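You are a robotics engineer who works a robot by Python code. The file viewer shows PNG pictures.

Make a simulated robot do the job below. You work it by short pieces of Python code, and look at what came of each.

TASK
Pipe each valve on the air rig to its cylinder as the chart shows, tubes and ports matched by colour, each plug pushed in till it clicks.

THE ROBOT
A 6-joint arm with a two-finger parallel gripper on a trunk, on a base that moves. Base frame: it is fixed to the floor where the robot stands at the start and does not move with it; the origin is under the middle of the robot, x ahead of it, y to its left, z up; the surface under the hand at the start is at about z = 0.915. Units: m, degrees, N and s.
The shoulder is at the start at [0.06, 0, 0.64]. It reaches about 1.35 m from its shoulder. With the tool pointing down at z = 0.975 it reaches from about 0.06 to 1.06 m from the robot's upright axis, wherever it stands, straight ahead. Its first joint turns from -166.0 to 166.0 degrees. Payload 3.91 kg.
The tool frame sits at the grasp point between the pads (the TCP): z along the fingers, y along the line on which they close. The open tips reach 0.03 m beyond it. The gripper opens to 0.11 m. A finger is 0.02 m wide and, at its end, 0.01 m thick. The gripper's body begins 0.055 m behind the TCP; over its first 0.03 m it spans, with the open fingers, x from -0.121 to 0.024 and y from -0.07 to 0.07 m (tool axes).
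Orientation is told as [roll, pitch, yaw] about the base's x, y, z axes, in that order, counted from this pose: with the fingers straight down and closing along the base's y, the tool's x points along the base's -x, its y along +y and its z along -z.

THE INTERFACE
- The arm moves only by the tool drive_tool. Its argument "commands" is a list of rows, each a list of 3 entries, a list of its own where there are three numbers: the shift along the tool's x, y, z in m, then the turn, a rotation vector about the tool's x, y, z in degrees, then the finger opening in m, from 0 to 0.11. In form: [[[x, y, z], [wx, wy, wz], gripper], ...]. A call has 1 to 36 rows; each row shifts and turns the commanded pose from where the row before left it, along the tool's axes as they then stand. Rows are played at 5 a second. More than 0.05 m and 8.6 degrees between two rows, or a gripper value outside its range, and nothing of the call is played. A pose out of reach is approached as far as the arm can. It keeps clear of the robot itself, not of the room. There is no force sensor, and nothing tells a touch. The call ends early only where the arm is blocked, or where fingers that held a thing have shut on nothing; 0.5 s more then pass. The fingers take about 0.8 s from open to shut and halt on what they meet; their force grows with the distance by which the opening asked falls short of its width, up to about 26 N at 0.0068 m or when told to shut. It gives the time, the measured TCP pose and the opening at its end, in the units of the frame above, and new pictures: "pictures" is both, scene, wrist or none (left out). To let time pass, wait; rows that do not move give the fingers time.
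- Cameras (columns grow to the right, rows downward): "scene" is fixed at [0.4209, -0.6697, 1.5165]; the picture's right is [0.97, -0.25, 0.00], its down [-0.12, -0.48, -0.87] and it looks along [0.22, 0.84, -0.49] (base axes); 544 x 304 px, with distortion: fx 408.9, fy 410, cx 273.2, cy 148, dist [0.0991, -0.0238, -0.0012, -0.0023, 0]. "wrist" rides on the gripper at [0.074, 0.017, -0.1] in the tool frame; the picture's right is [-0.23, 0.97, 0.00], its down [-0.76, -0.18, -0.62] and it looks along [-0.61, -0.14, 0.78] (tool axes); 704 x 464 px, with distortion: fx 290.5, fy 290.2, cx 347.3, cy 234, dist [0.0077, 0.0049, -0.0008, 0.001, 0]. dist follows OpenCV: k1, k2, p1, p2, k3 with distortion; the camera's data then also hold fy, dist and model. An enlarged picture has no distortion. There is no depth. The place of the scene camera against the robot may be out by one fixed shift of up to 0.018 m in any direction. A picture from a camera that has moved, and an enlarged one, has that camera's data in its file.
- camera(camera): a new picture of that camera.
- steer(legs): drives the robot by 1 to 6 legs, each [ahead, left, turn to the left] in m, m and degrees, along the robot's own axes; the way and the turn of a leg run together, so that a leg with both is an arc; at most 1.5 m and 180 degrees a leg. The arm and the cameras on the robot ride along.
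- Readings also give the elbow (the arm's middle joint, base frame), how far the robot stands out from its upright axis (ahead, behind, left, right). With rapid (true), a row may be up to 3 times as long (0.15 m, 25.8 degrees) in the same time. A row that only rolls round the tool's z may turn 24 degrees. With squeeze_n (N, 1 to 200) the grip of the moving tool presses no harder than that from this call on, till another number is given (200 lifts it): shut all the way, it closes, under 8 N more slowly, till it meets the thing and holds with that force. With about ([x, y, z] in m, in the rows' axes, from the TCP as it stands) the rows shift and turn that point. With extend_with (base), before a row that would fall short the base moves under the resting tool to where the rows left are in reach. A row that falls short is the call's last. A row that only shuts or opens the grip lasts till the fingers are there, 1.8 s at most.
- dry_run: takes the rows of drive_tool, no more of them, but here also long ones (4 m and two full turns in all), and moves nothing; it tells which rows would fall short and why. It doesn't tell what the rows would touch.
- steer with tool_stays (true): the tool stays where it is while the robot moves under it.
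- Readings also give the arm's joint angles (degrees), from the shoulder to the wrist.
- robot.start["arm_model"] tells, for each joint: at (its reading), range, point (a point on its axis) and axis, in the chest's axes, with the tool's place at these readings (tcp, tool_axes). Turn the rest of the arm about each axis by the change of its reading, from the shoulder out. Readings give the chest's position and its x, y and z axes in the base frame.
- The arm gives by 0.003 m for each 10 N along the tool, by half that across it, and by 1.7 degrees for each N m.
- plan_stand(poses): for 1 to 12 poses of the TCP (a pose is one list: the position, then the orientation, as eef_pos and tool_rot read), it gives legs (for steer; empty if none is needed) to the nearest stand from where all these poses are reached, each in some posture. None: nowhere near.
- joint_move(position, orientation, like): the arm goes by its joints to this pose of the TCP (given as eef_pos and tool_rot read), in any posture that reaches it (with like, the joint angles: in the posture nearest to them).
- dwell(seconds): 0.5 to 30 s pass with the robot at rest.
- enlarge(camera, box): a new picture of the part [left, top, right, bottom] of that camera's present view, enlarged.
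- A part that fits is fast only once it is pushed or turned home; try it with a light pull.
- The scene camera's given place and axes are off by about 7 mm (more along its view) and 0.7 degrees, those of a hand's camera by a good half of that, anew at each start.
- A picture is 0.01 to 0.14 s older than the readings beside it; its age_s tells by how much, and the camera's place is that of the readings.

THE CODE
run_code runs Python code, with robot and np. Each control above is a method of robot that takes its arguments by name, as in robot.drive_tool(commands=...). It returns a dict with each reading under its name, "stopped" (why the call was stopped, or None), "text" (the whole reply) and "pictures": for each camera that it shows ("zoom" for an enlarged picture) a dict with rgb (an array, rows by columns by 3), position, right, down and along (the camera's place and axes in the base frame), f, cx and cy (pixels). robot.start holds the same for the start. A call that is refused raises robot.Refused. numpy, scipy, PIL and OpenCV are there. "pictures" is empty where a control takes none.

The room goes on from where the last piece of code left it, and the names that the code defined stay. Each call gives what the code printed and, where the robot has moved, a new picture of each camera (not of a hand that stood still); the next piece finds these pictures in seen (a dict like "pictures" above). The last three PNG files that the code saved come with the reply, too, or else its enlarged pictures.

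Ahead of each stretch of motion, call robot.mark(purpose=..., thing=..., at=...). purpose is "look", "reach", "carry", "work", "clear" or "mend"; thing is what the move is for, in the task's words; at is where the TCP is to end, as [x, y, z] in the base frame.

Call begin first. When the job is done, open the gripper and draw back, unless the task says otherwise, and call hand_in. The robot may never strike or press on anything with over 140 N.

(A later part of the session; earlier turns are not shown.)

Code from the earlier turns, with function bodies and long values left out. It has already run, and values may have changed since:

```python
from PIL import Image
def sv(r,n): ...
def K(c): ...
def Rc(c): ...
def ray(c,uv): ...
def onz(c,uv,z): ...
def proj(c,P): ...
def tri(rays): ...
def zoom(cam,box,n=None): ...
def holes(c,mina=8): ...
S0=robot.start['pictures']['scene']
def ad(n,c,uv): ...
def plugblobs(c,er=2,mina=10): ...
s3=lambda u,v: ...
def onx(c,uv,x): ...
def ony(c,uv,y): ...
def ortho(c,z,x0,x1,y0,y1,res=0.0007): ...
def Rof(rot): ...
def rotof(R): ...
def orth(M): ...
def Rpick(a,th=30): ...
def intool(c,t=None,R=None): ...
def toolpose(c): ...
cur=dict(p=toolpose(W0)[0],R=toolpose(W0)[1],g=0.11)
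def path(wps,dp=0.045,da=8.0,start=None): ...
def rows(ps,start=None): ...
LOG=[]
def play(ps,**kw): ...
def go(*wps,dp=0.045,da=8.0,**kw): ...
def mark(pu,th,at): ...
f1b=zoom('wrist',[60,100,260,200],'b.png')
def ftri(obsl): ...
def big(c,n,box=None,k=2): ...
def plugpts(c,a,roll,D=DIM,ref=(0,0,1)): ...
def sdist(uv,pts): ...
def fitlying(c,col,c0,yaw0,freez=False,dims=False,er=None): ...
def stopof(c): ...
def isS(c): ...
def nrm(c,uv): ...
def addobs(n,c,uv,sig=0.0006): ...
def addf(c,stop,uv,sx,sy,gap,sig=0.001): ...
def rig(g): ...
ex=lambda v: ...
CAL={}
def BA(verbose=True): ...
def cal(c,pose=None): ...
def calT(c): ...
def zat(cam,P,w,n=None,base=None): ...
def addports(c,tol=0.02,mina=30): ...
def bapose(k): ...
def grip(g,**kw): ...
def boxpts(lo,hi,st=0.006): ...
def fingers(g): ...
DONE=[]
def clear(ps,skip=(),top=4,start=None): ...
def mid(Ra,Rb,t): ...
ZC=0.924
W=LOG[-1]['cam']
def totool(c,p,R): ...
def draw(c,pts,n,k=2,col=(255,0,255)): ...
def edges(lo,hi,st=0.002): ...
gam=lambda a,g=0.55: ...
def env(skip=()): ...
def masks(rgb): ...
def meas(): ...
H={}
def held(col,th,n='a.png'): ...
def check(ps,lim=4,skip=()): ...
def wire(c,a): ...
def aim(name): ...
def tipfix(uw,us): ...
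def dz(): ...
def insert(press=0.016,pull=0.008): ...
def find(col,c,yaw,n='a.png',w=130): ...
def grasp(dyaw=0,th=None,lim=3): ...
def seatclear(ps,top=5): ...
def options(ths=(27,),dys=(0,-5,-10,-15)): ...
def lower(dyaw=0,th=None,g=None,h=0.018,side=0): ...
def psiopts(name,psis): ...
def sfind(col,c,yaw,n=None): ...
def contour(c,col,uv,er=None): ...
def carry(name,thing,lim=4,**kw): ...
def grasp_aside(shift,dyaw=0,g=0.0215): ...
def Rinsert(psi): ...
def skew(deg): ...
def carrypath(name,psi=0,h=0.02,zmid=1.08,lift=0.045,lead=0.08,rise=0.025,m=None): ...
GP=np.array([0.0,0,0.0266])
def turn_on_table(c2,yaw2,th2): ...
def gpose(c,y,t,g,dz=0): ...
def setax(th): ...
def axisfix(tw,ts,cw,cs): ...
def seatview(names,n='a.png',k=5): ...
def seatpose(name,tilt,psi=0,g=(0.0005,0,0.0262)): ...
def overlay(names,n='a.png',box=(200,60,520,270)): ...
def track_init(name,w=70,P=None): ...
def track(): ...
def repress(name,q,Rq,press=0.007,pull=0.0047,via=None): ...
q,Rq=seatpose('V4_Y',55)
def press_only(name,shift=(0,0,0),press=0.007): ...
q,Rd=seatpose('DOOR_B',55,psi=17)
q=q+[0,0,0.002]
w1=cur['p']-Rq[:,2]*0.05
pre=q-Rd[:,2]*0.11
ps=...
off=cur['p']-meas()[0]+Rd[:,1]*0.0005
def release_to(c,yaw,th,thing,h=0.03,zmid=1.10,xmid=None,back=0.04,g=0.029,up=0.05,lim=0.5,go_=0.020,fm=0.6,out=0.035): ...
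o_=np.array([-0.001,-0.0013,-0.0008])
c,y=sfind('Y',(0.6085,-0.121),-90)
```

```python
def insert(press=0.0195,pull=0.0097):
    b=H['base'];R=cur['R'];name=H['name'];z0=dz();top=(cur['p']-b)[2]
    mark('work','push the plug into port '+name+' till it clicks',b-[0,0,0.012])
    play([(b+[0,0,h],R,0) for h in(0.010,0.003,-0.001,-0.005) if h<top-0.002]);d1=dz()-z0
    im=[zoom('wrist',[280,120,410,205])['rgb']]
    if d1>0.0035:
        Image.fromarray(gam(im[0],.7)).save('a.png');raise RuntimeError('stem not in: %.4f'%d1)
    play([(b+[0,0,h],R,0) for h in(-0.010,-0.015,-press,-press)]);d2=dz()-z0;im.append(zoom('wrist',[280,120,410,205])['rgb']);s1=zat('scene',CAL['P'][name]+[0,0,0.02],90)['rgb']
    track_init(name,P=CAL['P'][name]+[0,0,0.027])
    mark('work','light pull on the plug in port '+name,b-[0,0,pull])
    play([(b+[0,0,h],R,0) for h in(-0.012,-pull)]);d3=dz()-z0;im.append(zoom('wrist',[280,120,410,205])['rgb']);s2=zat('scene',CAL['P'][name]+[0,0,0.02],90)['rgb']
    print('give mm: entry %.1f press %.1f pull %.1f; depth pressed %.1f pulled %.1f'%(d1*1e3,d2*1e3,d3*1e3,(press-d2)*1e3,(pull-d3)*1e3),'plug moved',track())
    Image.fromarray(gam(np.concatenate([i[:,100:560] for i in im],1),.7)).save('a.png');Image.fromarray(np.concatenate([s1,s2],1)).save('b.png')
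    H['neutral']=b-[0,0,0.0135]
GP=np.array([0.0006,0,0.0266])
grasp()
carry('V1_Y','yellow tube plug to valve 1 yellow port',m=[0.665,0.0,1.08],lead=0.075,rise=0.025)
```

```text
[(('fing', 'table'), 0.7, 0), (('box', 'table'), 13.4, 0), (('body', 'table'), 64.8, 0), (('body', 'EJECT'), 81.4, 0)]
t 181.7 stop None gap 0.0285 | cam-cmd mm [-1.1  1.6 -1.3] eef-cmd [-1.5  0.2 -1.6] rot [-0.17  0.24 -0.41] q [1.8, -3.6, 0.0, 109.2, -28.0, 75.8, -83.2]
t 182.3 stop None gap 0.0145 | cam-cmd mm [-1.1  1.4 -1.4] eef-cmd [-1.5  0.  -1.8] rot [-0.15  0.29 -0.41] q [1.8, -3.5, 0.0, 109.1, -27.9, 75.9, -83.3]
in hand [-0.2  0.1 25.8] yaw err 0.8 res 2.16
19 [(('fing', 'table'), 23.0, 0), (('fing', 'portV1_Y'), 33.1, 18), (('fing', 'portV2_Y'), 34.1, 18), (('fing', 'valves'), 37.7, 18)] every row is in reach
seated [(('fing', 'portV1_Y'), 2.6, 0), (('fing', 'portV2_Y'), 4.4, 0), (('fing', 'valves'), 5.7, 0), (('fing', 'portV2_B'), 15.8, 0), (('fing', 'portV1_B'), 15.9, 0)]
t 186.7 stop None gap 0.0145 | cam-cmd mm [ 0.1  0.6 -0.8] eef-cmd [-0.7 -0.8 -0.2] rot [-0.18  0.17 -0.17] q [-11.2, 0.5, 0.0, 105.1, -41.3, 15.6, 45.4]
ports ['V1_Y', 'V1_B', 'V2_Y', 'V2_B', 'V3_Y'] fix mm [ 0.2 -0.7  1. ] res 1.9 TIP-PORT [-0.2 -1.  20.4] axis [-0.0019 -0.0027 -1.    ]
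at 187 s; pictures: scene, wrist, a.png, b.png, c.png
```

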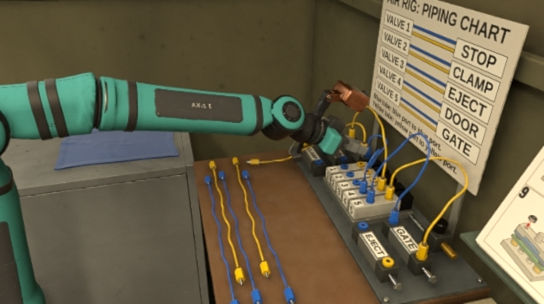

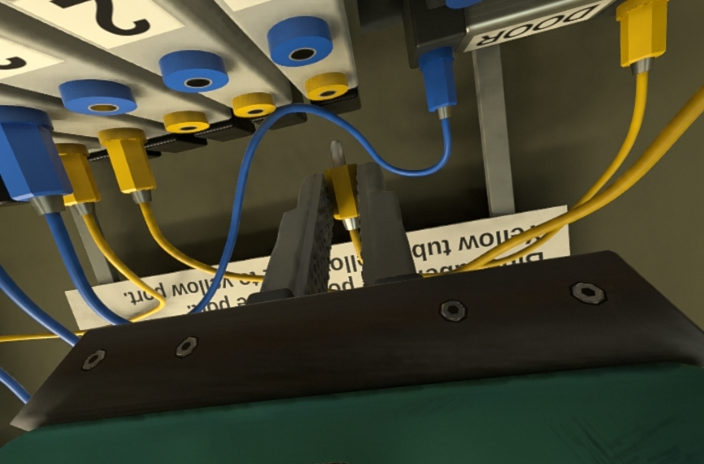

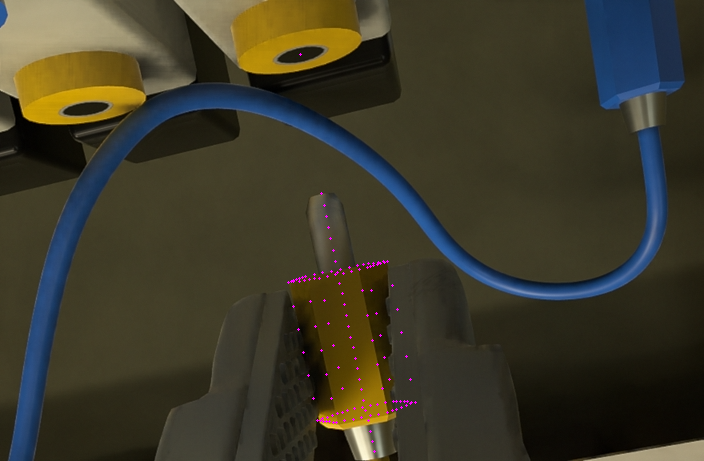

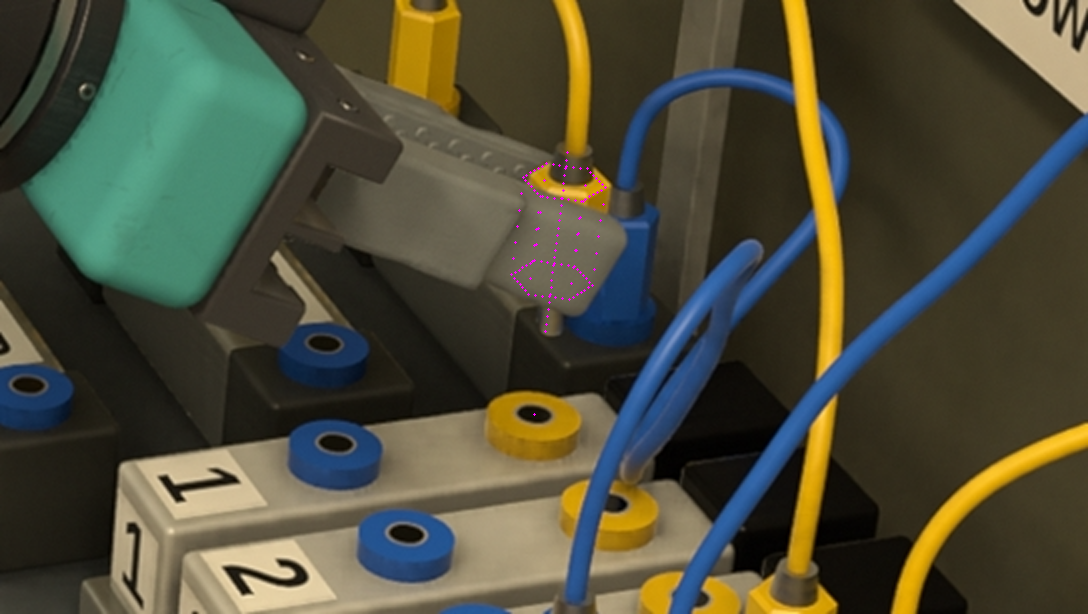

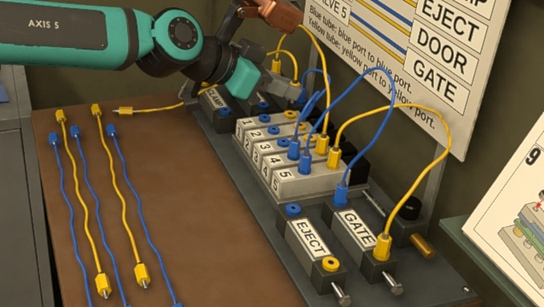

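```python
print('blue low point',tri([ray(H['sw'],(215,95)),ray(H['ss'],(316,237))]))
tipfix((323,193),(551,332))
insert()
c,y=sfind('Y',onz(cal(S0),(254,161),ZC),175,'c.png')
H.update(c=c,yaw=np.radians(y));options((27,22,18),(0,15,-15))
```

```text
blue low point (array([0.8635, 0.0961, 0.9765]), [0.0023, 0.0023])
tip-port [ 1.1 -0.9 20.1] [0.0001, 0.0001]
t 188.1 stop None gap 0.0145 | cam-cmd mm [0.1 0.3 1.2] eef-cmd [-0.1 -0.5  0.1] rot [-0.17 -0.03 -0.19] q [-11.3, 1.0, 0.0, 107.2, -49.1, 13.7, 53.4]
t 189.2 stop None gap 0.0145 | cam-cmd mm [-0.3 -1.1  6.7] eef-cmd [-0.4 -0.8  5.7] rot [ 0.07 -0.58 -0.13] q [-11.2, 1.1, 0.0, 108.3, -55.2, 12.4, 59.7]
t 189.9 stop None gap 0.0145 | cam-cmd mm [ 0.4 -0.5 -2. ] eef-cmd [-0.  -0.5 -2.8] rot [-0.15  0.4  -0.2 ] q [-11.2, 1.2, 0.0, 107.7, -49.4, 13.4, 54.0]
give mm: entry 1.2 press 6.7 pull -1.9; depth pressed 12.8 pulled 11.6 plug moved (array([ 0.56, -0.  ,  0.02]), 0.96)
scene [0.6146 0.2772 0.924 ] 163.6 0.64
27 0 [(('box', 'CLAMP'), -14.0, 0), (('box', 'portCLAMP_Y'), -2.6, 0), (('fing', 'table'), 0.7, 0), (('box', 'plate'), 5.4, 0)]
27 15 [(('box', 'CLAMP'), -13.4, 0), (('box', 'portCLAMP_Y'), -4.2, 0), (('fing', 'table'), 0.7, 0), (('box', 'plate'), 5.4, 0)]
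27 -15 [(('box', 'CLAMP'), -9.7, 0), (('fing', 'table'), 0.7, 0), (('box', 'plate'), 5.4, 0), (('box', 'portCLAMP_B'), 12.5, 0)]
22 0 [(('box', 'CLAMP'), -10.9, 0), (('box', 'portCLAMP_Y'), -3.5, 0), (('fing', 'table'), 1.5, 0), (('box', 'plate'), 18.0, 0)]
22 15 [(('box', 'CLAMP'), -13.0, 0), (('box', 'portCLAMP_Y'), -2.7, 0), (('fing', 'table'), 1.5, 0), (('box', 'plate'), 18.0, 0)]
22 -15 [(('box', 'CLAMP'), -4.4, 0), (('fing', 'table'), 1.5, 0), (('box', 'plate'), 18.0, 0), (('box', 'portCLAMP_B'), 22.5, 0)]
18 0 [(('box', 'CLAMP'), -7.7, 0), (('box', 'portCLAMP_Y'), 0.1, 0), (('fing', 'table'), 2.1, 0), (('box', 'plate'), 28.0, 0)]
18 15 [(('box', 'CLAMP'), -7.7, 0), (('box', 'portCLAMP_Y'), 1.4, 0), (('fing', 'table'), 2.1, 0), (('box', 'plate'), 28.0, 0)]
18 -15 [(('box', 'CLAMP'), -0.6, 0), (('fing', 'table'), 2.1, 0), (('box', 'portCLAMP_B'), 27.4, 0), (('box', 'plate'), 28.0, 0)]
at 190 s; pictures: scene, wrist, a.png, b.png, c.png
```

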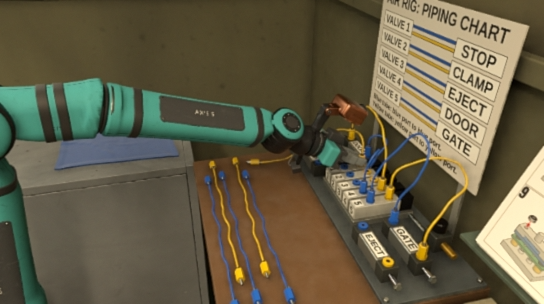

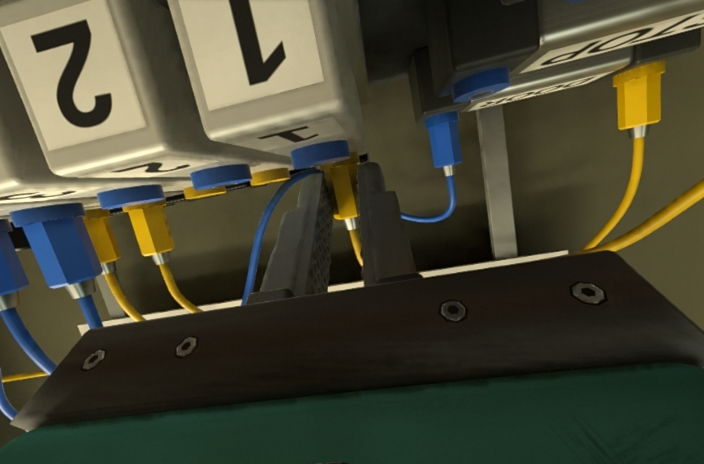

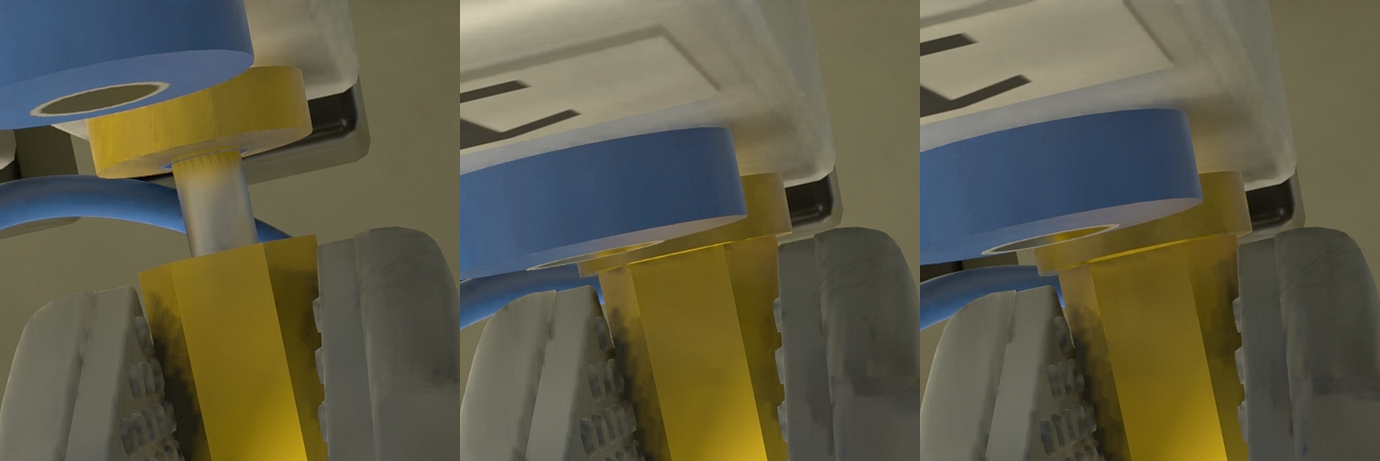

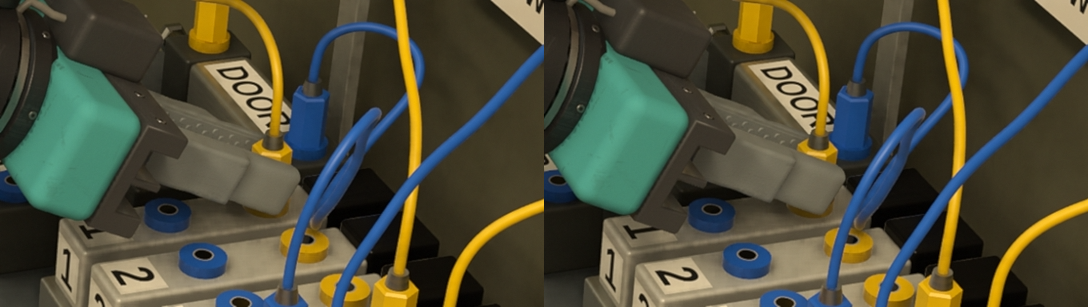

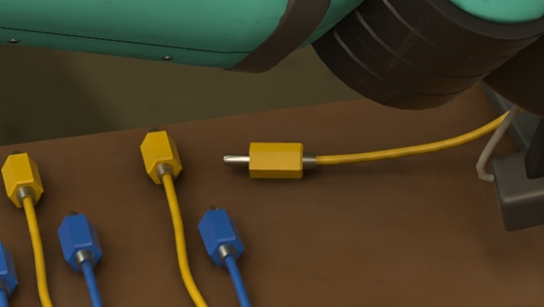

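```python
cW=cal(W);print('wall foot',onz(cW,(400,39),0),onz(cW,(460,40),0),onz(cW,(330,38),0),'table end',onz(cW,(200,87),0.917),onz(cW,(400,99),0.917),onz(cW,(640,113),0.925))
print('cabinet corner',tri([ray(cW,(132,80)),ray(cal(S0),s3(578,497))]),tri([ray(cW,(150,81)),ray(cal(S0),s3(578,497))]))
options((12,10),(0,-8))
_t=dict(H)
for th in(10,):
    ax=np.array([np.cos(np.radians(th)),0,np.sin(np.radians(th))]);H.update(th=th,tip=GP+0.0233*ax);psiopts('STOP_Y',(-30,-35,-40,-45))
H.update(_t)
```

```text
wall foot [0.7248 0.8091 0.    ] [0.9433 0.8134 0.    ] [0.4574 0.8022 0.    ] table end [0.5228 0.3341 0.917 ] [0.7253 0.3352 0.917 ] [0.9264 0.3322 0.925 ]
cabinet corner (array([0.4465, 0.3355, 0.9088]), [0.0048, 0.0048]) (array([0.4508, 0.3428, 0.8984]), [0.0016, 0.0016])
12 0 [(('fing', 'table'), 3.1, 0), (('box', 'CLAMP'), 7.0, 0), (('box', 'portCLAMP_Y'), 8.2, 0), (('box', 'portCLAMP_B'), 38.1, 0)]
12 -8 [(('fing', 'table'), 3.1, 0), (('box', 'CLAMP'), 7.0, 0), (('box', 'portCLAMP_Y'), 15.9, 0), (('box', 'portCLAMP_B'), 37.1, 0)]
10 0 [(('fing', 'table'), 3.5, 0), (('box', 'portCLAMP_Y'), 11.3, 0), (('box', 'CLAMP'), 11.8, 0), (('box', 'portCLAMP_B'), 40.7, 0)]
10 -8 [(('fing', 'table'), 3.5, 0), (('box', 'CLAMP'), 11.9, 0), (('box', 'portCLAMP_Y'), 18.8, 0), (('box', 'portCLAMP_B'), 39.9, 0)]
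-30 [(('fing', 'STOP'), 4.7, 0), (('body', 'CLAMP'), 7.6, 0), (('fing', 'portCLAMP_Y'), 8.9, 0), (('fing', 'CLAMP'), 12.2, 0)]
-35 [(('cam', 'table'), 8.8, 0), (('fing', 'portCLAMP_Y'), 9.0, 0), (('body', 'CLAMP'), 9.3, 0), (('fing', 'CLAMP'), 12.2, 0)]
-40 [(('fing', 'portCLAMP_Y'), 9.6, 0), (('body', 'CLAMP'), 11.7, 0), (('fing', 'CLAMP'), 12.2, 0), (('cam', 'table'), 18.0, 0)]
-45 [(('fing', 'portCLAMP_Y'), 11.9, 0), (('fing', 'CLAMP'), 12.4, 0), (('body', 'CLAMP'), 15.2, 0), (('body', 'portCLAMP_Y'), 23.8, 0)]
at 190 s; pictures: none, as the robot has not moved
```

```python
release_to(c,y,10,'other plug of the yellow tube of valve 1',h=0.04,zmid=1.11,back=0.05,up=0.05,out=0.05,xmid=0.635)
find('Y',c,y)
zoom('scene',[220,60,420,220],'c.png');
```

```text
13 [(('fing', 'portV1_Y'), 9.1, 0), (('fing', 'portV2_Y'), 11.3, 0), (('fing', 'valves'), 11.7, 0), (('fing', 'portV1_B'), 13.8, 0)] every row is in reach
t 190.8 stop None gap 0.0196 | cam-cmd mm [-0.9 -0.4 -1.4] eef-cmd [-1.2 -0.8 -1.1] rot [-0.21  0.17 -0.17] q [-11.2, 1.2, 0.0, 108.0, -52.3, 13.1, 56.6]
t 194.5 stop None gap 0.0284 | cam-cmd mm [ 1.5  0.4 -1. ] eef-cmd [ 1.1  0.1 -2. ] rot [ 0.08 -0.16 -0.17] q [-24.2, 5.1, 0.0, 93.2, 6.4, 89.0, 40.1]
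plug [0.6144 0.2783 0.924 ] yaw 164.0 res 0.64 free z [0.6142 0.2784 0.9249] 0.38
at 195 s; pictures: scene, wrist, a.png, c.png
```

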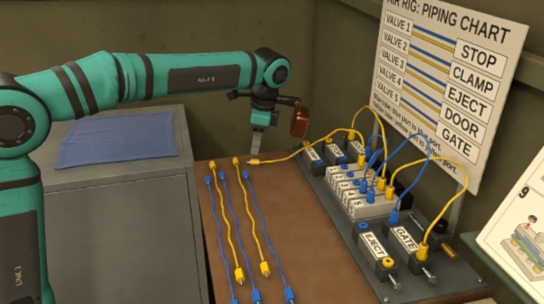

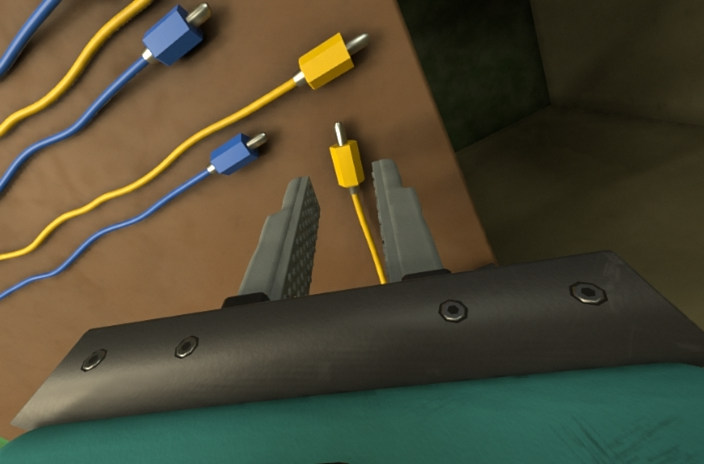

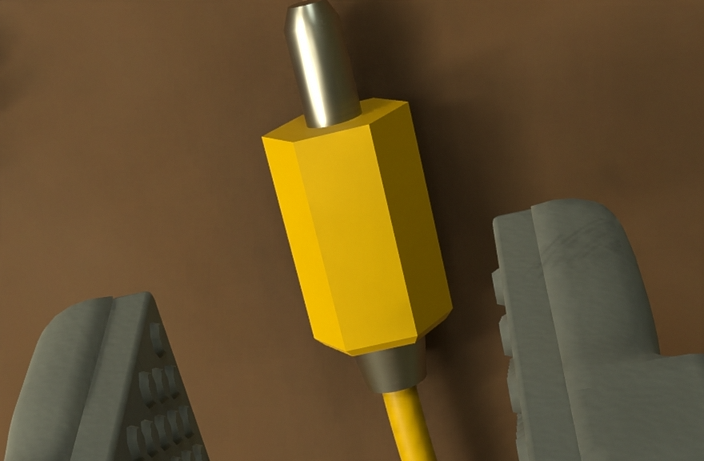

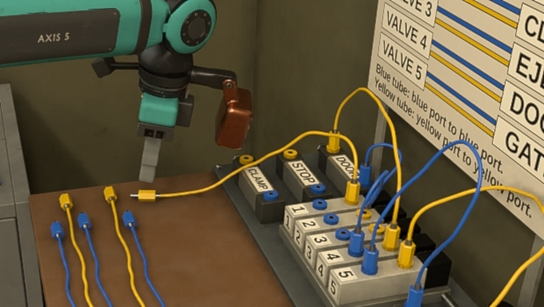

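```python
def grasp(dyaw=0,th=None,lim=3):
    th=th or H['th'];y=H['yaw']+np.radians(dyaw);Rg=Rpick([np.cos(y),np.sin(y)],th);p,R=meas()
    end=H['c']-Rg@GP;off=cur['p']-p
    cl=clear([(end,Rg,cur['g'])],start=dict(p=end,R=Rg,g=cur['g']));print(cl);assert [c for c in cl if c[0]!=('fing','table')][0][1]>lim
    wp=[(end+off+[0,0,0.014],Rg,cur['g'])] if p[2]-end[2]>0.02 else []
    ps=(path(wp,dp=0.03) if wp else [])+[(end+off+[0,0,0.005],Rg,cur['g']),(end+off,Rg,cur['g'])]
    mark('reach',H['thing'],end);play(ps)
    find(H['col'],H['c'],np.degrees(H['yaw']));p,R=meas();t=R.T@(H['c']-p);e=(np.degrees(H['yaw']-y)+180)%360-180;print('before closing',t,e)
    assert -0.0012<t[0]<0.004 and abs(t[1])<0.004 and abs(e)<19
    grip(0.0);held(H['col'],th,'c.png')
    assert 0.0115<LOG[-1]['gap']<0.0165
H['c'][2]=0.9232
grasp()
carry('STOP_Y','yellow tube plug to STOP yellow port',psi=-40,m=[0.69,0.30,1.06],lead=0.04,rise=0.035)
```

```text
[(('fing', 'table'), 2.7, 0), (('box', 'portCLAMP_Y'), 9.9, 0), (('box', 'CLAMP'), 11.0, 0), (('box', 'portCLAMP_B'), 41.7, 0)]
t 195.6 stop None gap 0.0284 | cam-cmd mm [ 2.9 -0.8 -1.5] eef-cmd [ 0.9  0.3 -2. ] rot [ 0.01 -0.22 -0.46] q [-24.2, 5.3, 0.0, 96.9, 6.4, 85.0, 39.8]
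plug [0.6147 0.279  0.924 ] yaw 164.1 res 1.46 free z [0.6153 0.2787 0.9221] 0.55
before closing [0.0015 0.001  0.0257] 0.1349336619483097
t 196.2 stop None gap 0.0148 | cam-cmd mm [ 2.5 -0.7 -1.6] eef-cmd [ 0.5  0.5 -2.2] rot [-0.05 -0.17 -0.46] q [-24.3, 5.3, 0.0, 96.9, 6.4, 85.1, 39.8]
in hand [ 1.2  0.1 25.5] yaw err 0.5 res 7.15
15 [(('fing', 'table'), 25.2, 0), (('cam', 'table'), 32.7, 14), (('cam', 'plate'), 33.6, 14), (('box', 'portCLAMP_Y'), 33.9, 0)] every row is in reach
seated [(('fing', 'portSTOP_Y'), 2.2, 0), (('fing', 'STOP'), 7.2, 0), (('fing', 'portCLAMP_Y'), 12.0, 0), (('body', 'CLAMP'), 12.4, 0), (('fing', 'CLAMP'), 14.8, 0)]
t 199.8 stop None gap 0.0147 | cam-cmd mm [ 2.2 -1.8  1.3] eef-cmd [ 0.7 -2.1 -0.6] rot [ 0.09 -0.13 -0.27] q [-35.2, 14.9, 0.0, 95.5, -85.6, 73.1, 108.9]
ports [] fix mm [0. 0. 0.] res 0.0 TIP-PORT [ 1.4 -2.  20.4] axis [ 0.0024  0.0015 -1.    ]
at 200 s; pictures: scene, wrist, a.png, b.png, c.png
```

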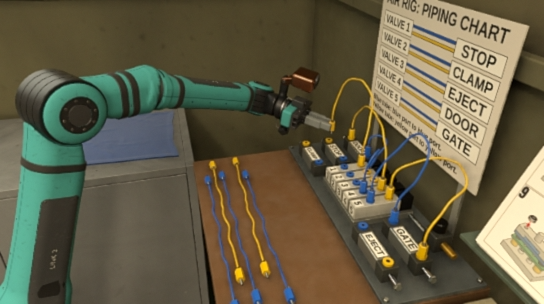

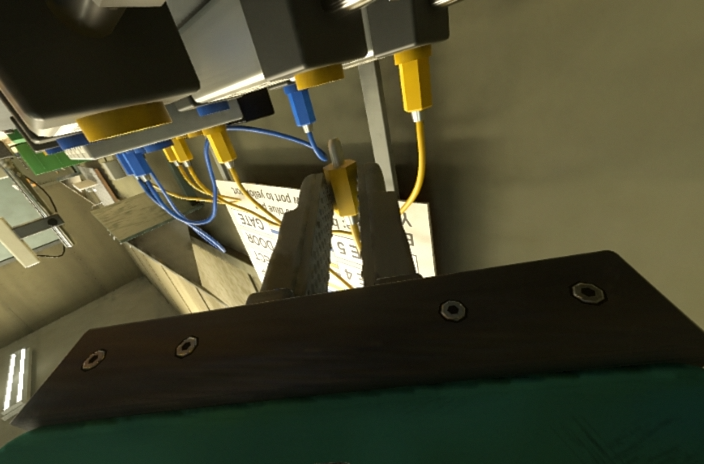

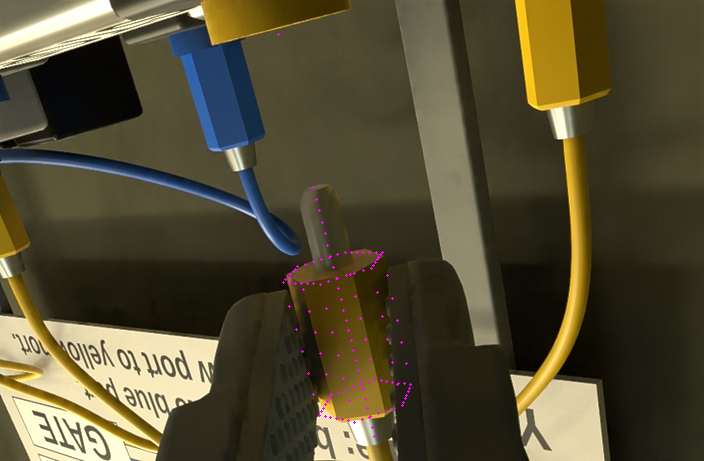

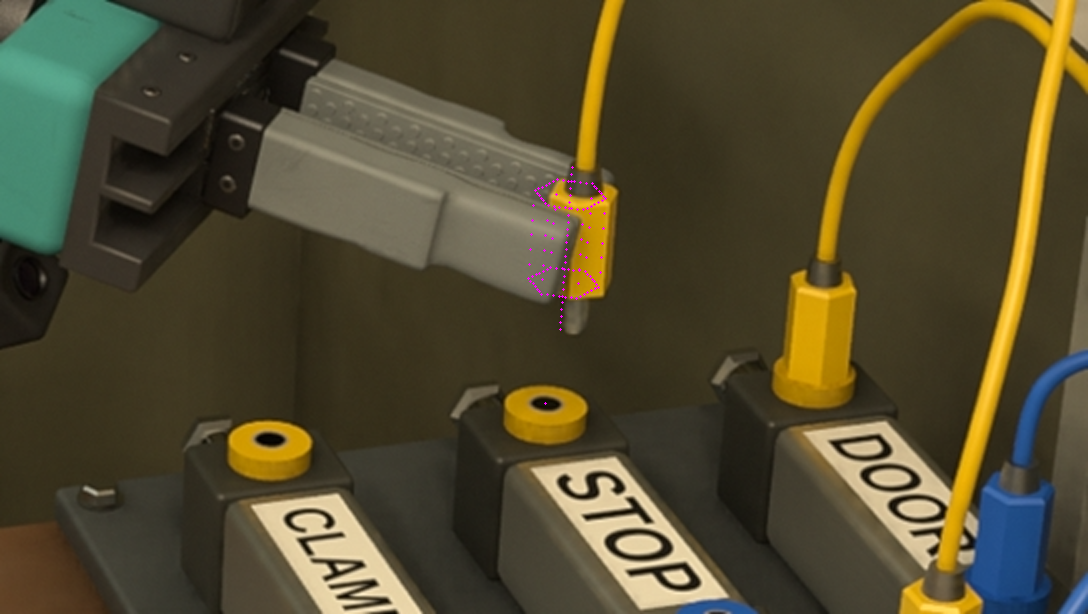

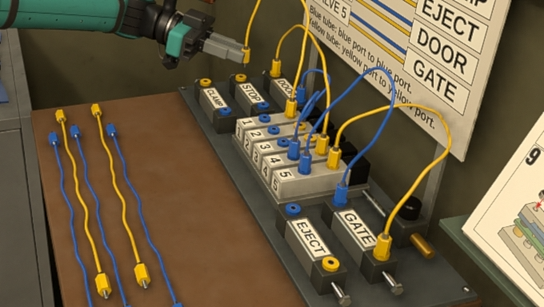

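```python
def portfix(uv):
    o,d=ray(H['sw'],uv);v=CAL['P'][H['name']]-o;s=v-d*(v@d);H['sw']=dict(H['sw'],position=o+s);print('camera shift',s*1e3)
portfix((281,26.5))
t,a=axisfix((316,188),(573,331),(376,441),(586,172));tipfix((316,188),(573,331))
z=zat('wrist',CAL['P']['STOP_Y'],118);Image.fromarray(gam(z['rgb'],.7)).save('a.png');zz=dict(z,**{k:H['sw'][k] for k in('position','right','down','along')});print(proj(zz,CAL['P']['STOP_Y']))
```

```text
camera shift [-0.4561 -0.428   0.8062]
len 0.04196165695013037 lean deg [0.6567 0.38  ] [0.0004, 0.0004] [0.0016, 0.0016]
tip-port [ 3.5 -5.  21.6] [0.0004, 0.0004]
[[358.6711 212.1784]]
at 200 s; pictures: a.png
```

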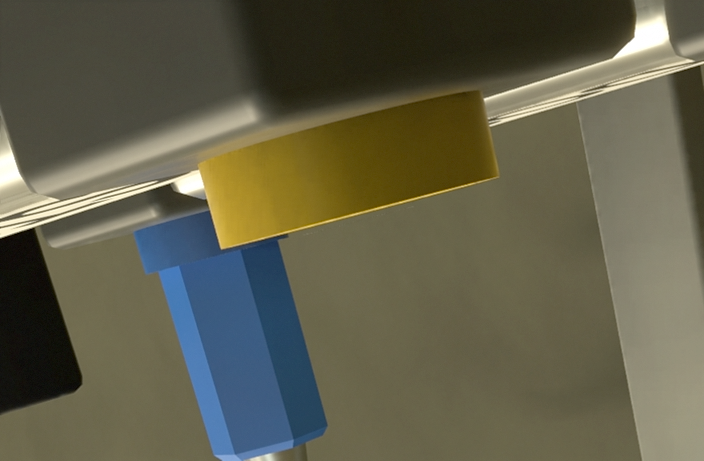

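```python
d1=ray(zz,(221,248))[1];d2=ray(zz,(499,177))[1];dist=np.linalg.norm(CAL['P']['STOP_Y']-zz['position']);print('ring dia at model distance',2*dist*np.sin(np.arccos(d1@d2)/2),dist)
cc=cal(f1b,bapose(1));print('ring dia ref',np.linalg.norm(onz(cc,(473,190),0.9657)-onz(cc,(594,190),0.9657)))
b=H['base'];mark('carry','yellow tube plug to STOP yellow port',b);play([(b+[0,0,0.012],cur['R'],0),(b+[0,0,0.005],cur['R'],0)]);aim('STOP_Y')
```

```text
ring dia at model distance 0.01898849823415654 0.1296292606471351
ring dia ref 0.018877354772052355
t 200.8 stop None gap 0.0147 | cam-cmd mm [ 1.4  0.1 -0.4] eef-cmd [ 1.5 -1.6 -0.4] rot [ 0.02 -0.15 -0.44] q [-35.6, 15.4, 0.0, 96.7, -85.9, 73.4, 110.6]
ports [] fix mm [0. 0. 0.] res 0.0 TIP-PORT [-2.1  4.1  3.1] axis [ 0.0027  0.0004 -1.    ]
at 201 s; pictures: scene, wrist, a.png, b.png
```

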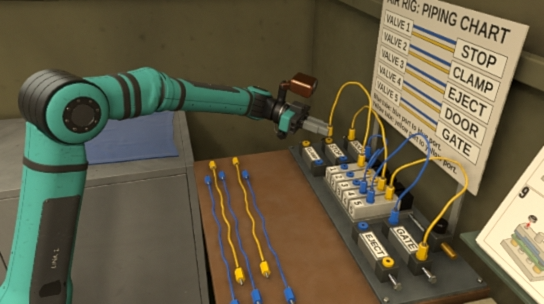

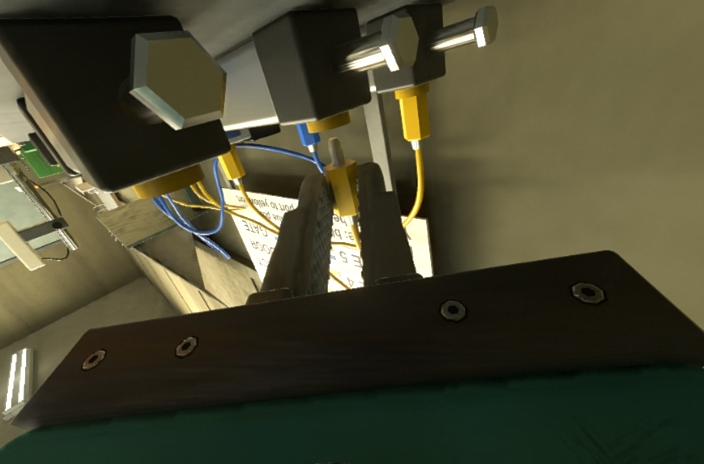

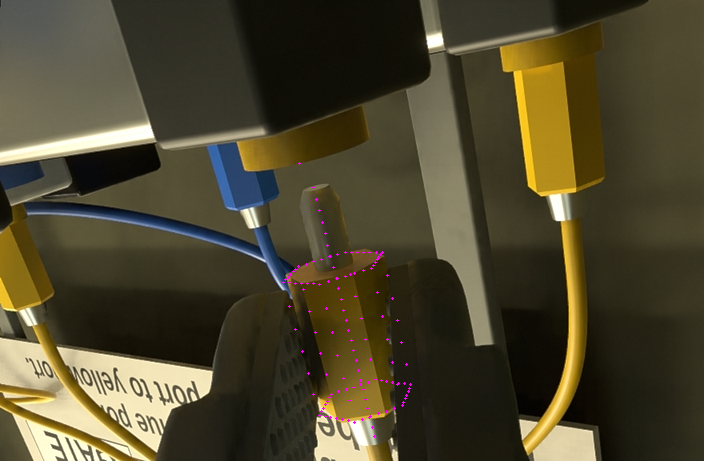

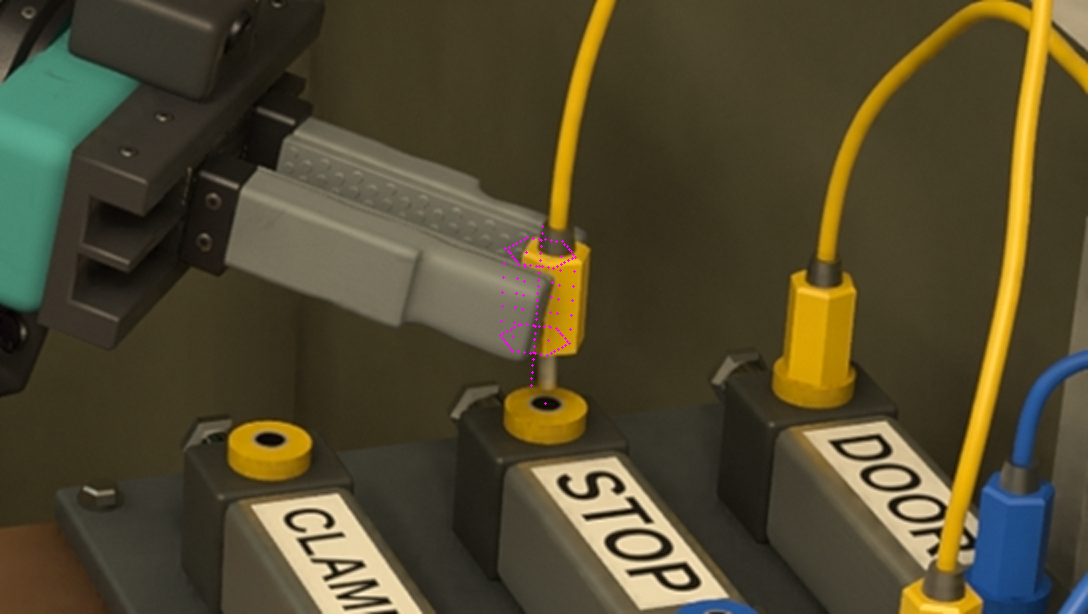

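```python
portfix((306,153));tipfix((316,188),(545,388))
assert np.linalg.norm((cur['p']-H['base'])[:2])<0.0025
insert();zoom('scene',[260,60,440,220],'c.png');
```

```text
camera shift [-1.0879 -0.798   1.1763]
tip-port [-0.2  0.1  4.7] [0.0006, 0.0006]
t 201.6 stop None gap 0.0147 | cam-cmd mm [ 2.1 -0.9  1.3] eef-cmd [ 1.6 -1.5  1. ] rot [-0.21 -0.11 -0.6 ] q [-35.6, 15.8, 0.0, 97.2, -86.3, 73.5, 111.5]
t 202.6 stop None gap 0.0145 | cam-cmd mm [ 1.8 -1.1  5.7] eef-cmd [ 1.1 -0.6  5.3] rot [-0.29 -1.05 -0.44] q [-35.7, 16.2, 0.0, 98.0, -87.4, 73.7, 113.3]
t 203.2 stop None gap 0.0144 | cam-cmd mm [ 3.4 -0.9 -3.2] eef-cmd [ 1.4 -0.9 -2.8] rot [ 0.02  0.03 -0.54] q [-35.6, 16.1, 0.0, 97.6, -86.2, 73.5, 112.1]
give mm: entry 1.5 press 5.9 pull -2.6; depth pressed 13.6 pulled 12.3 plug moved (array([ 0.88, -0.  , -0.08]), 0.99)
at 203 s; pictures: scene, wrist, a.png, b.png, c.png
```

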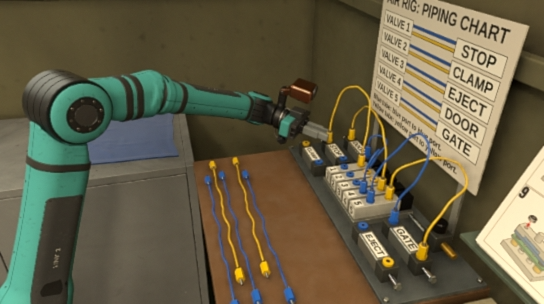

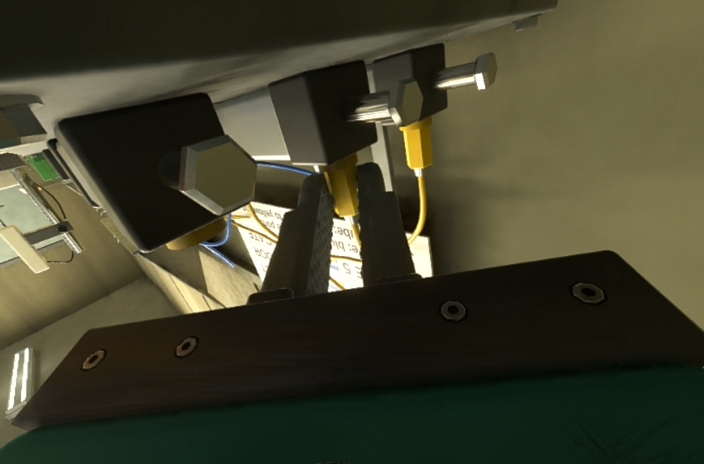

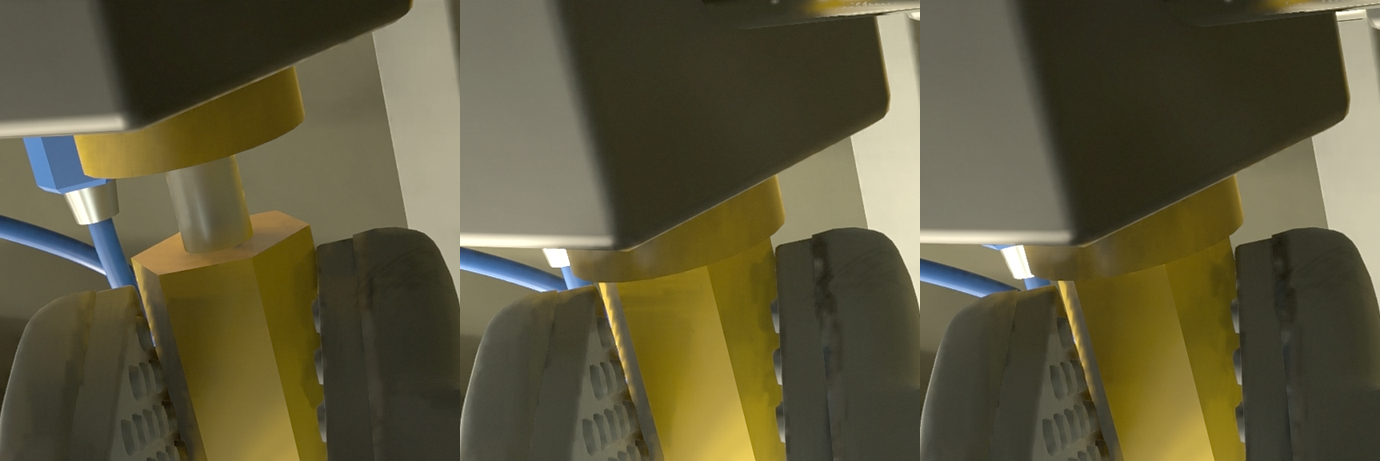

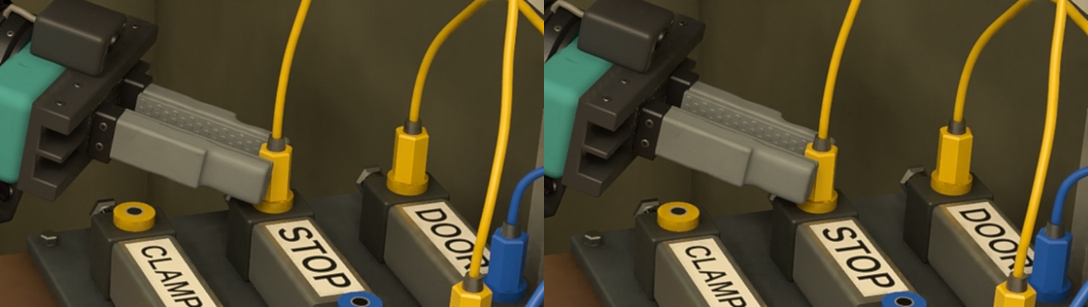

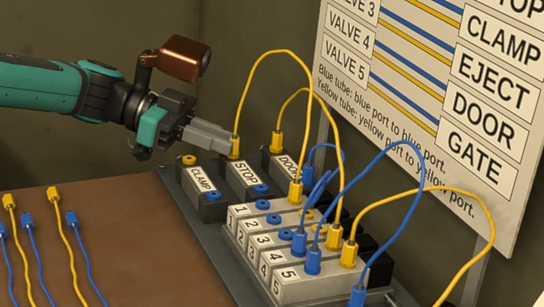

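```python
release_to((0.578,-0.181),-90,27,'first plug of the blue tube for valve 1',zmid=1.09,back=0.035,up=0.075,out=0.03,xmid=0.62)
find('B',(0.578,-0.181),-90);seatview(['STOP_Y','V1_Y'],'b.png',4)
assert H['res']<1.6
H['c'][2]=np.clip((ZC+H['zfree'])/2,0.9235,0.9245)
grasp()
```

```text
21 [(('fing', 'STOP'), 10.6, 0), (('fing', 'portCLAMP_Y'), 12.0, 0), (('fing', 'CLAMP'), 12.4, 0), (('fing', 'portSTOP_Y'), 13.8, 0)] every row is in reach
t 204.0 stop None gap 0.0201 | cam-cmd mm [ 2.  -1.  -0.8] eef-cmd [ 2.4 -2.  -0.7] rot [ 0.05  0.17 -0.23] q [-35.6, 16.0, 0.0, 97.8, -86.3, 73.1, 112.2]
t 209.5 stop None gap 0.029 | cam-cmd mm [-1.7 -0.1 -1. ] eef-cmd [-1.8 -0.8 -0. ] rot [ 0.1   0.16 -0.13] q [8.4, -6.8, 0.0, 109.2, -27.5, 75.2, -91.6]
plug [ 0.5772 -0.1811  0.924 ] yaw -90.5 res 0.98 free z [ 0.5774 -0.1811  0.9225] 0.51
STOP_Y px/mm 11.412577012406365
V1_Y px/mm 12.524061763438011
[(('fing', 'table'), 0.2, 0), (('box', 'table'), 12.9, 0), (('body', 'table'), 64.3, 0), (('wrist', 'table'), 107.5, 0)]
t 210.5 stop None gap 0.029 | cam-cmd mm [-1.   0.5 -0.5] eef-cmd [-0.4  0.3 -0.5] rot [ 0.09  0.26 -0.09] q [8.2, -6.1, 0.0, 111.7, -28.0, 72.7, -89.5]
plug [ 0.5779 -0.1808  0.924 ] yaw -90.5 res 1.03 free z [ 0.578  -0.1808  0.923 ] 0.57
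before closing [0.0013 0.0002 0.0264] 0.0018105247973210226
t 211.0 stop None gap 0.0146 | cam-cmd mm [-1.   0.6 -0.7] eef-cmd [-0.5  0.3 -0.8] rot [ 0.12  0.32 -0.09] q [8.2, -6.1, 0.0, 111.7, -28.0, 72.7, -89.5]
in hand [ 1.5  0.1 26.2] yaw err 0.1 res 1.88
at 211 s; pictures: scene, wrist, b.png, a.png, c.png
```

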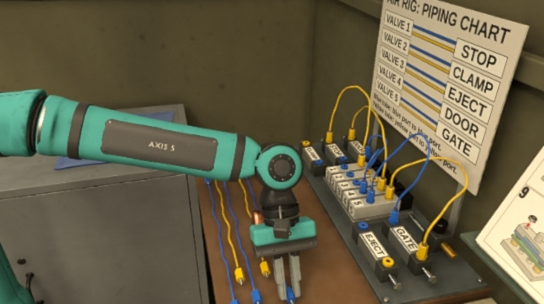

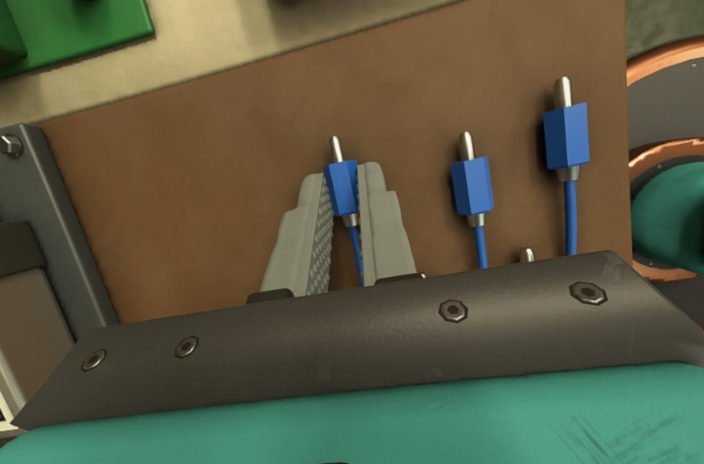

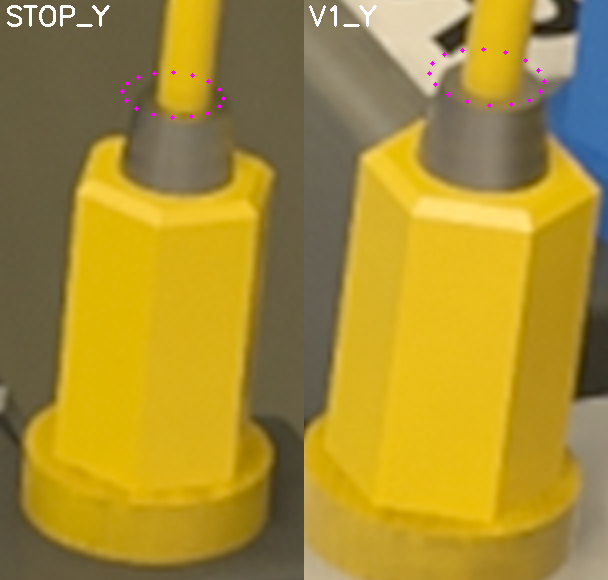

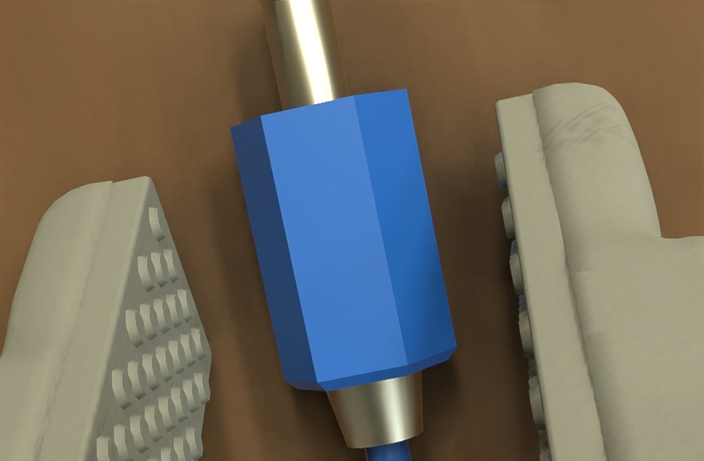

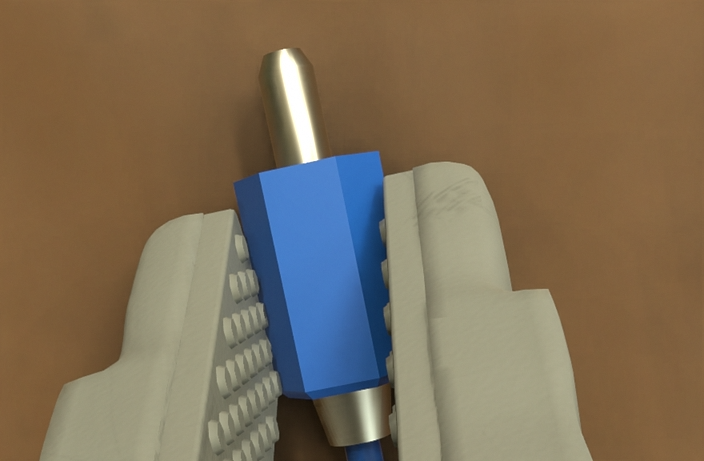

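```python
carry('V1_B','blue tube plug to valve 1 blue port',m=[0.64,-0.02,1.10],lead=0.055,rise=0.03)
```

```text
19 [(('fing', 'table'), 21.9, 0), (('fing', 'portV1_B'), 34.8, 18), (('fing', 'portV2_B'), 35.8, 18), (('fing', 'neckV1_Y'), 36.4, 18)] every row is in reach
seated [(('fing', 'portV1_B'), 3.7, 0), (('fing', 'portV2_B'), 5.1, 0), (('fing', 'valves'), 7.4, 0), (('fing', 'plugV1_Y'), 29.1, 0), (('fing', 'STOP'), 32.3, 0)]
t 215.6 stop None gap 0.0146 | cam-cmd mm [-0.   1.2 -0.7] eef-cmd [-0.3 -0.2 -0.3] rot [-0.04  0.26 -0.14] q [-12.0, -3.5, 0.0, 109.1, -42.8, 16.1, 47.3]
ports ['V1_B', 'V2_B', 'V3_B', 'V2_Y'] fix mm [ 0.6 -0.5  0.5] res 1.2 TIP-PORT [ 0.3 -0.1 19.9] axis [-0.0041 -0.0009 -1.    ]
at 216 s; pictures: scene, wrist, a.png, b.png, c.png
```

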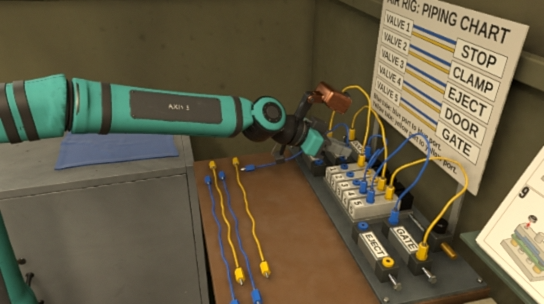

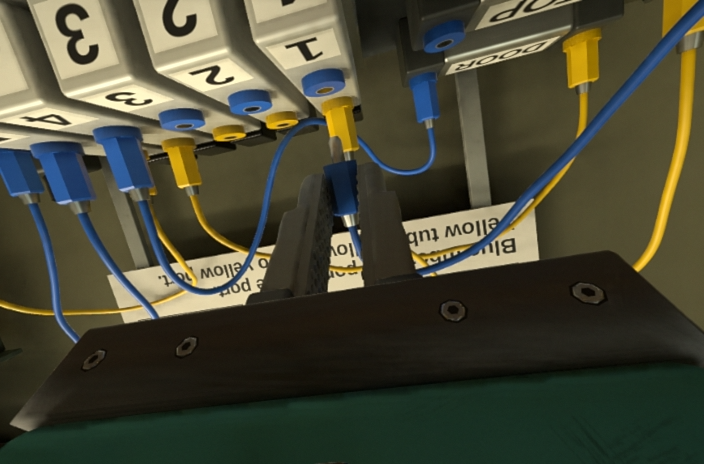

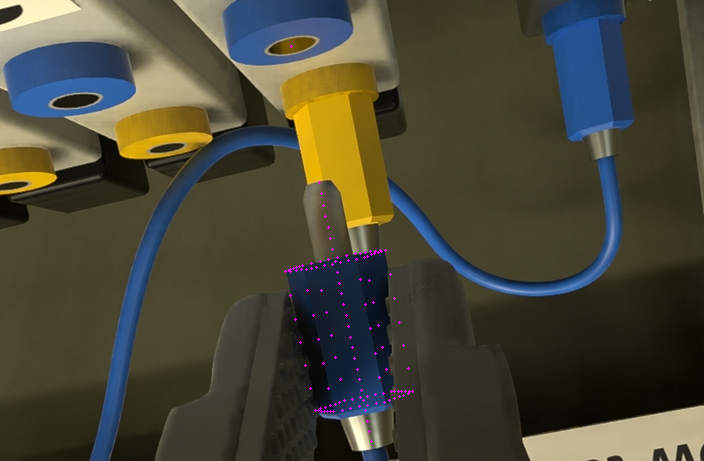

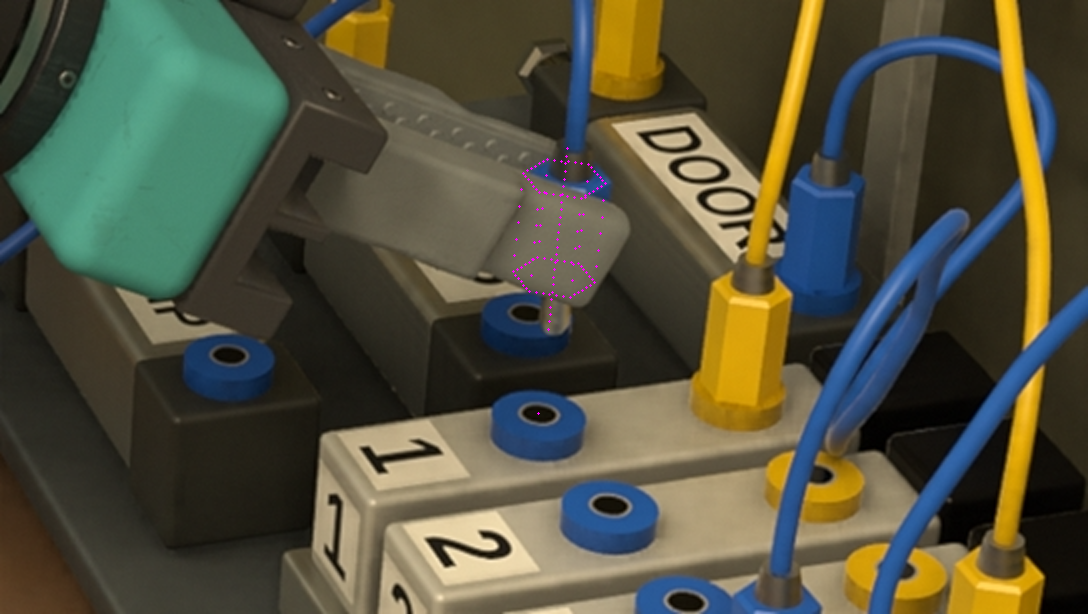

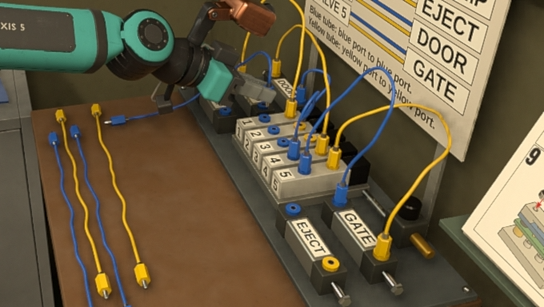

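```python
tipfix((320,181),(555,330))
insert()
c,y=sfind('B',onz(cal(S0),(248,168),ZC),180,'c.png')
H.update(c=c,yaw=np.radians(y));options((27,23),(0,-10))
```

```text
tip-port [ 1.9 -0.1 19.5] [0.0001, 0.0001]
t 217.0 stop None gap 0.0146 | cam-cmd mm [ 0.8 -1.2  0.7] eef-cmd [ 1.1  0.4 -1.5] rot [-0.1   0.09 -0.05] q [-12.1, -3.1, 0.0, 111.4, -50.4, 14.2, 55.1]
t 218.2 stop None gap 0.0146 | cam-cmd mm [-0.1 -0.1  6.4] eef-cmd [0.5 0.1 5.4] rot [ 0.16 -0.61 -0.07] q [-12.0, -2.9, 0.0, 112.4, -56.5, 12.9, 61.4]
t 219.0 stop None gap 0.0146 | cam-cmd mm [ 1.1  1.5 -3.8] eef-cmd [ 0.9  1.1 -3.7] rot [-0.03  0.66 -0.1 ] q [-12.1, -2.9, 0.0, 111.9, -50.9, 14.0, 55.8]
give mm: entry 0.1 press 6.3 pull -3.3; depth pressed 13.2 pulled 13.0 plug moved (array([ 0.6 , -0.  ,  0.03]), 0.97)
scene [0.5948 0.2495 0.924 ] 180.6 0.35
27 0 [(('box', 'CLAMP'), -0.3, 0), (('fing', 'table'), 0.7, 0), (('box', 'portCLAMP_Y'), 5.1, 0), (('box', 'plate'), 5.4, 0)]
27 -10 [(('box', 'CLAMP'), -0.8, 0), (('fing', 'table'), 0.7, 0), (('box', 'plate'), 5.4, 0), (('box', 'portCLAMP_Y'), 8.8, 0)]
23 0 [(('fing', 'table'), 1.3, 0), (('box', 'CLAMP'), 5.6, 0), (('box', 'portCLAMP_Y'), 12.0, 0), (('box', 'plate'), 15.5, 0)]
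23 -10 [(('fing', 'table'), 1.3, 0), (('box', 'CLAMP'), 4.6, 0), (('box', 'portCLAMP_Y'), 11.7, 0), (('box', 'plate'), 15.5, 0)]
at 219 s; pictures: scene, wrist, a.png, b.png, c.png
```

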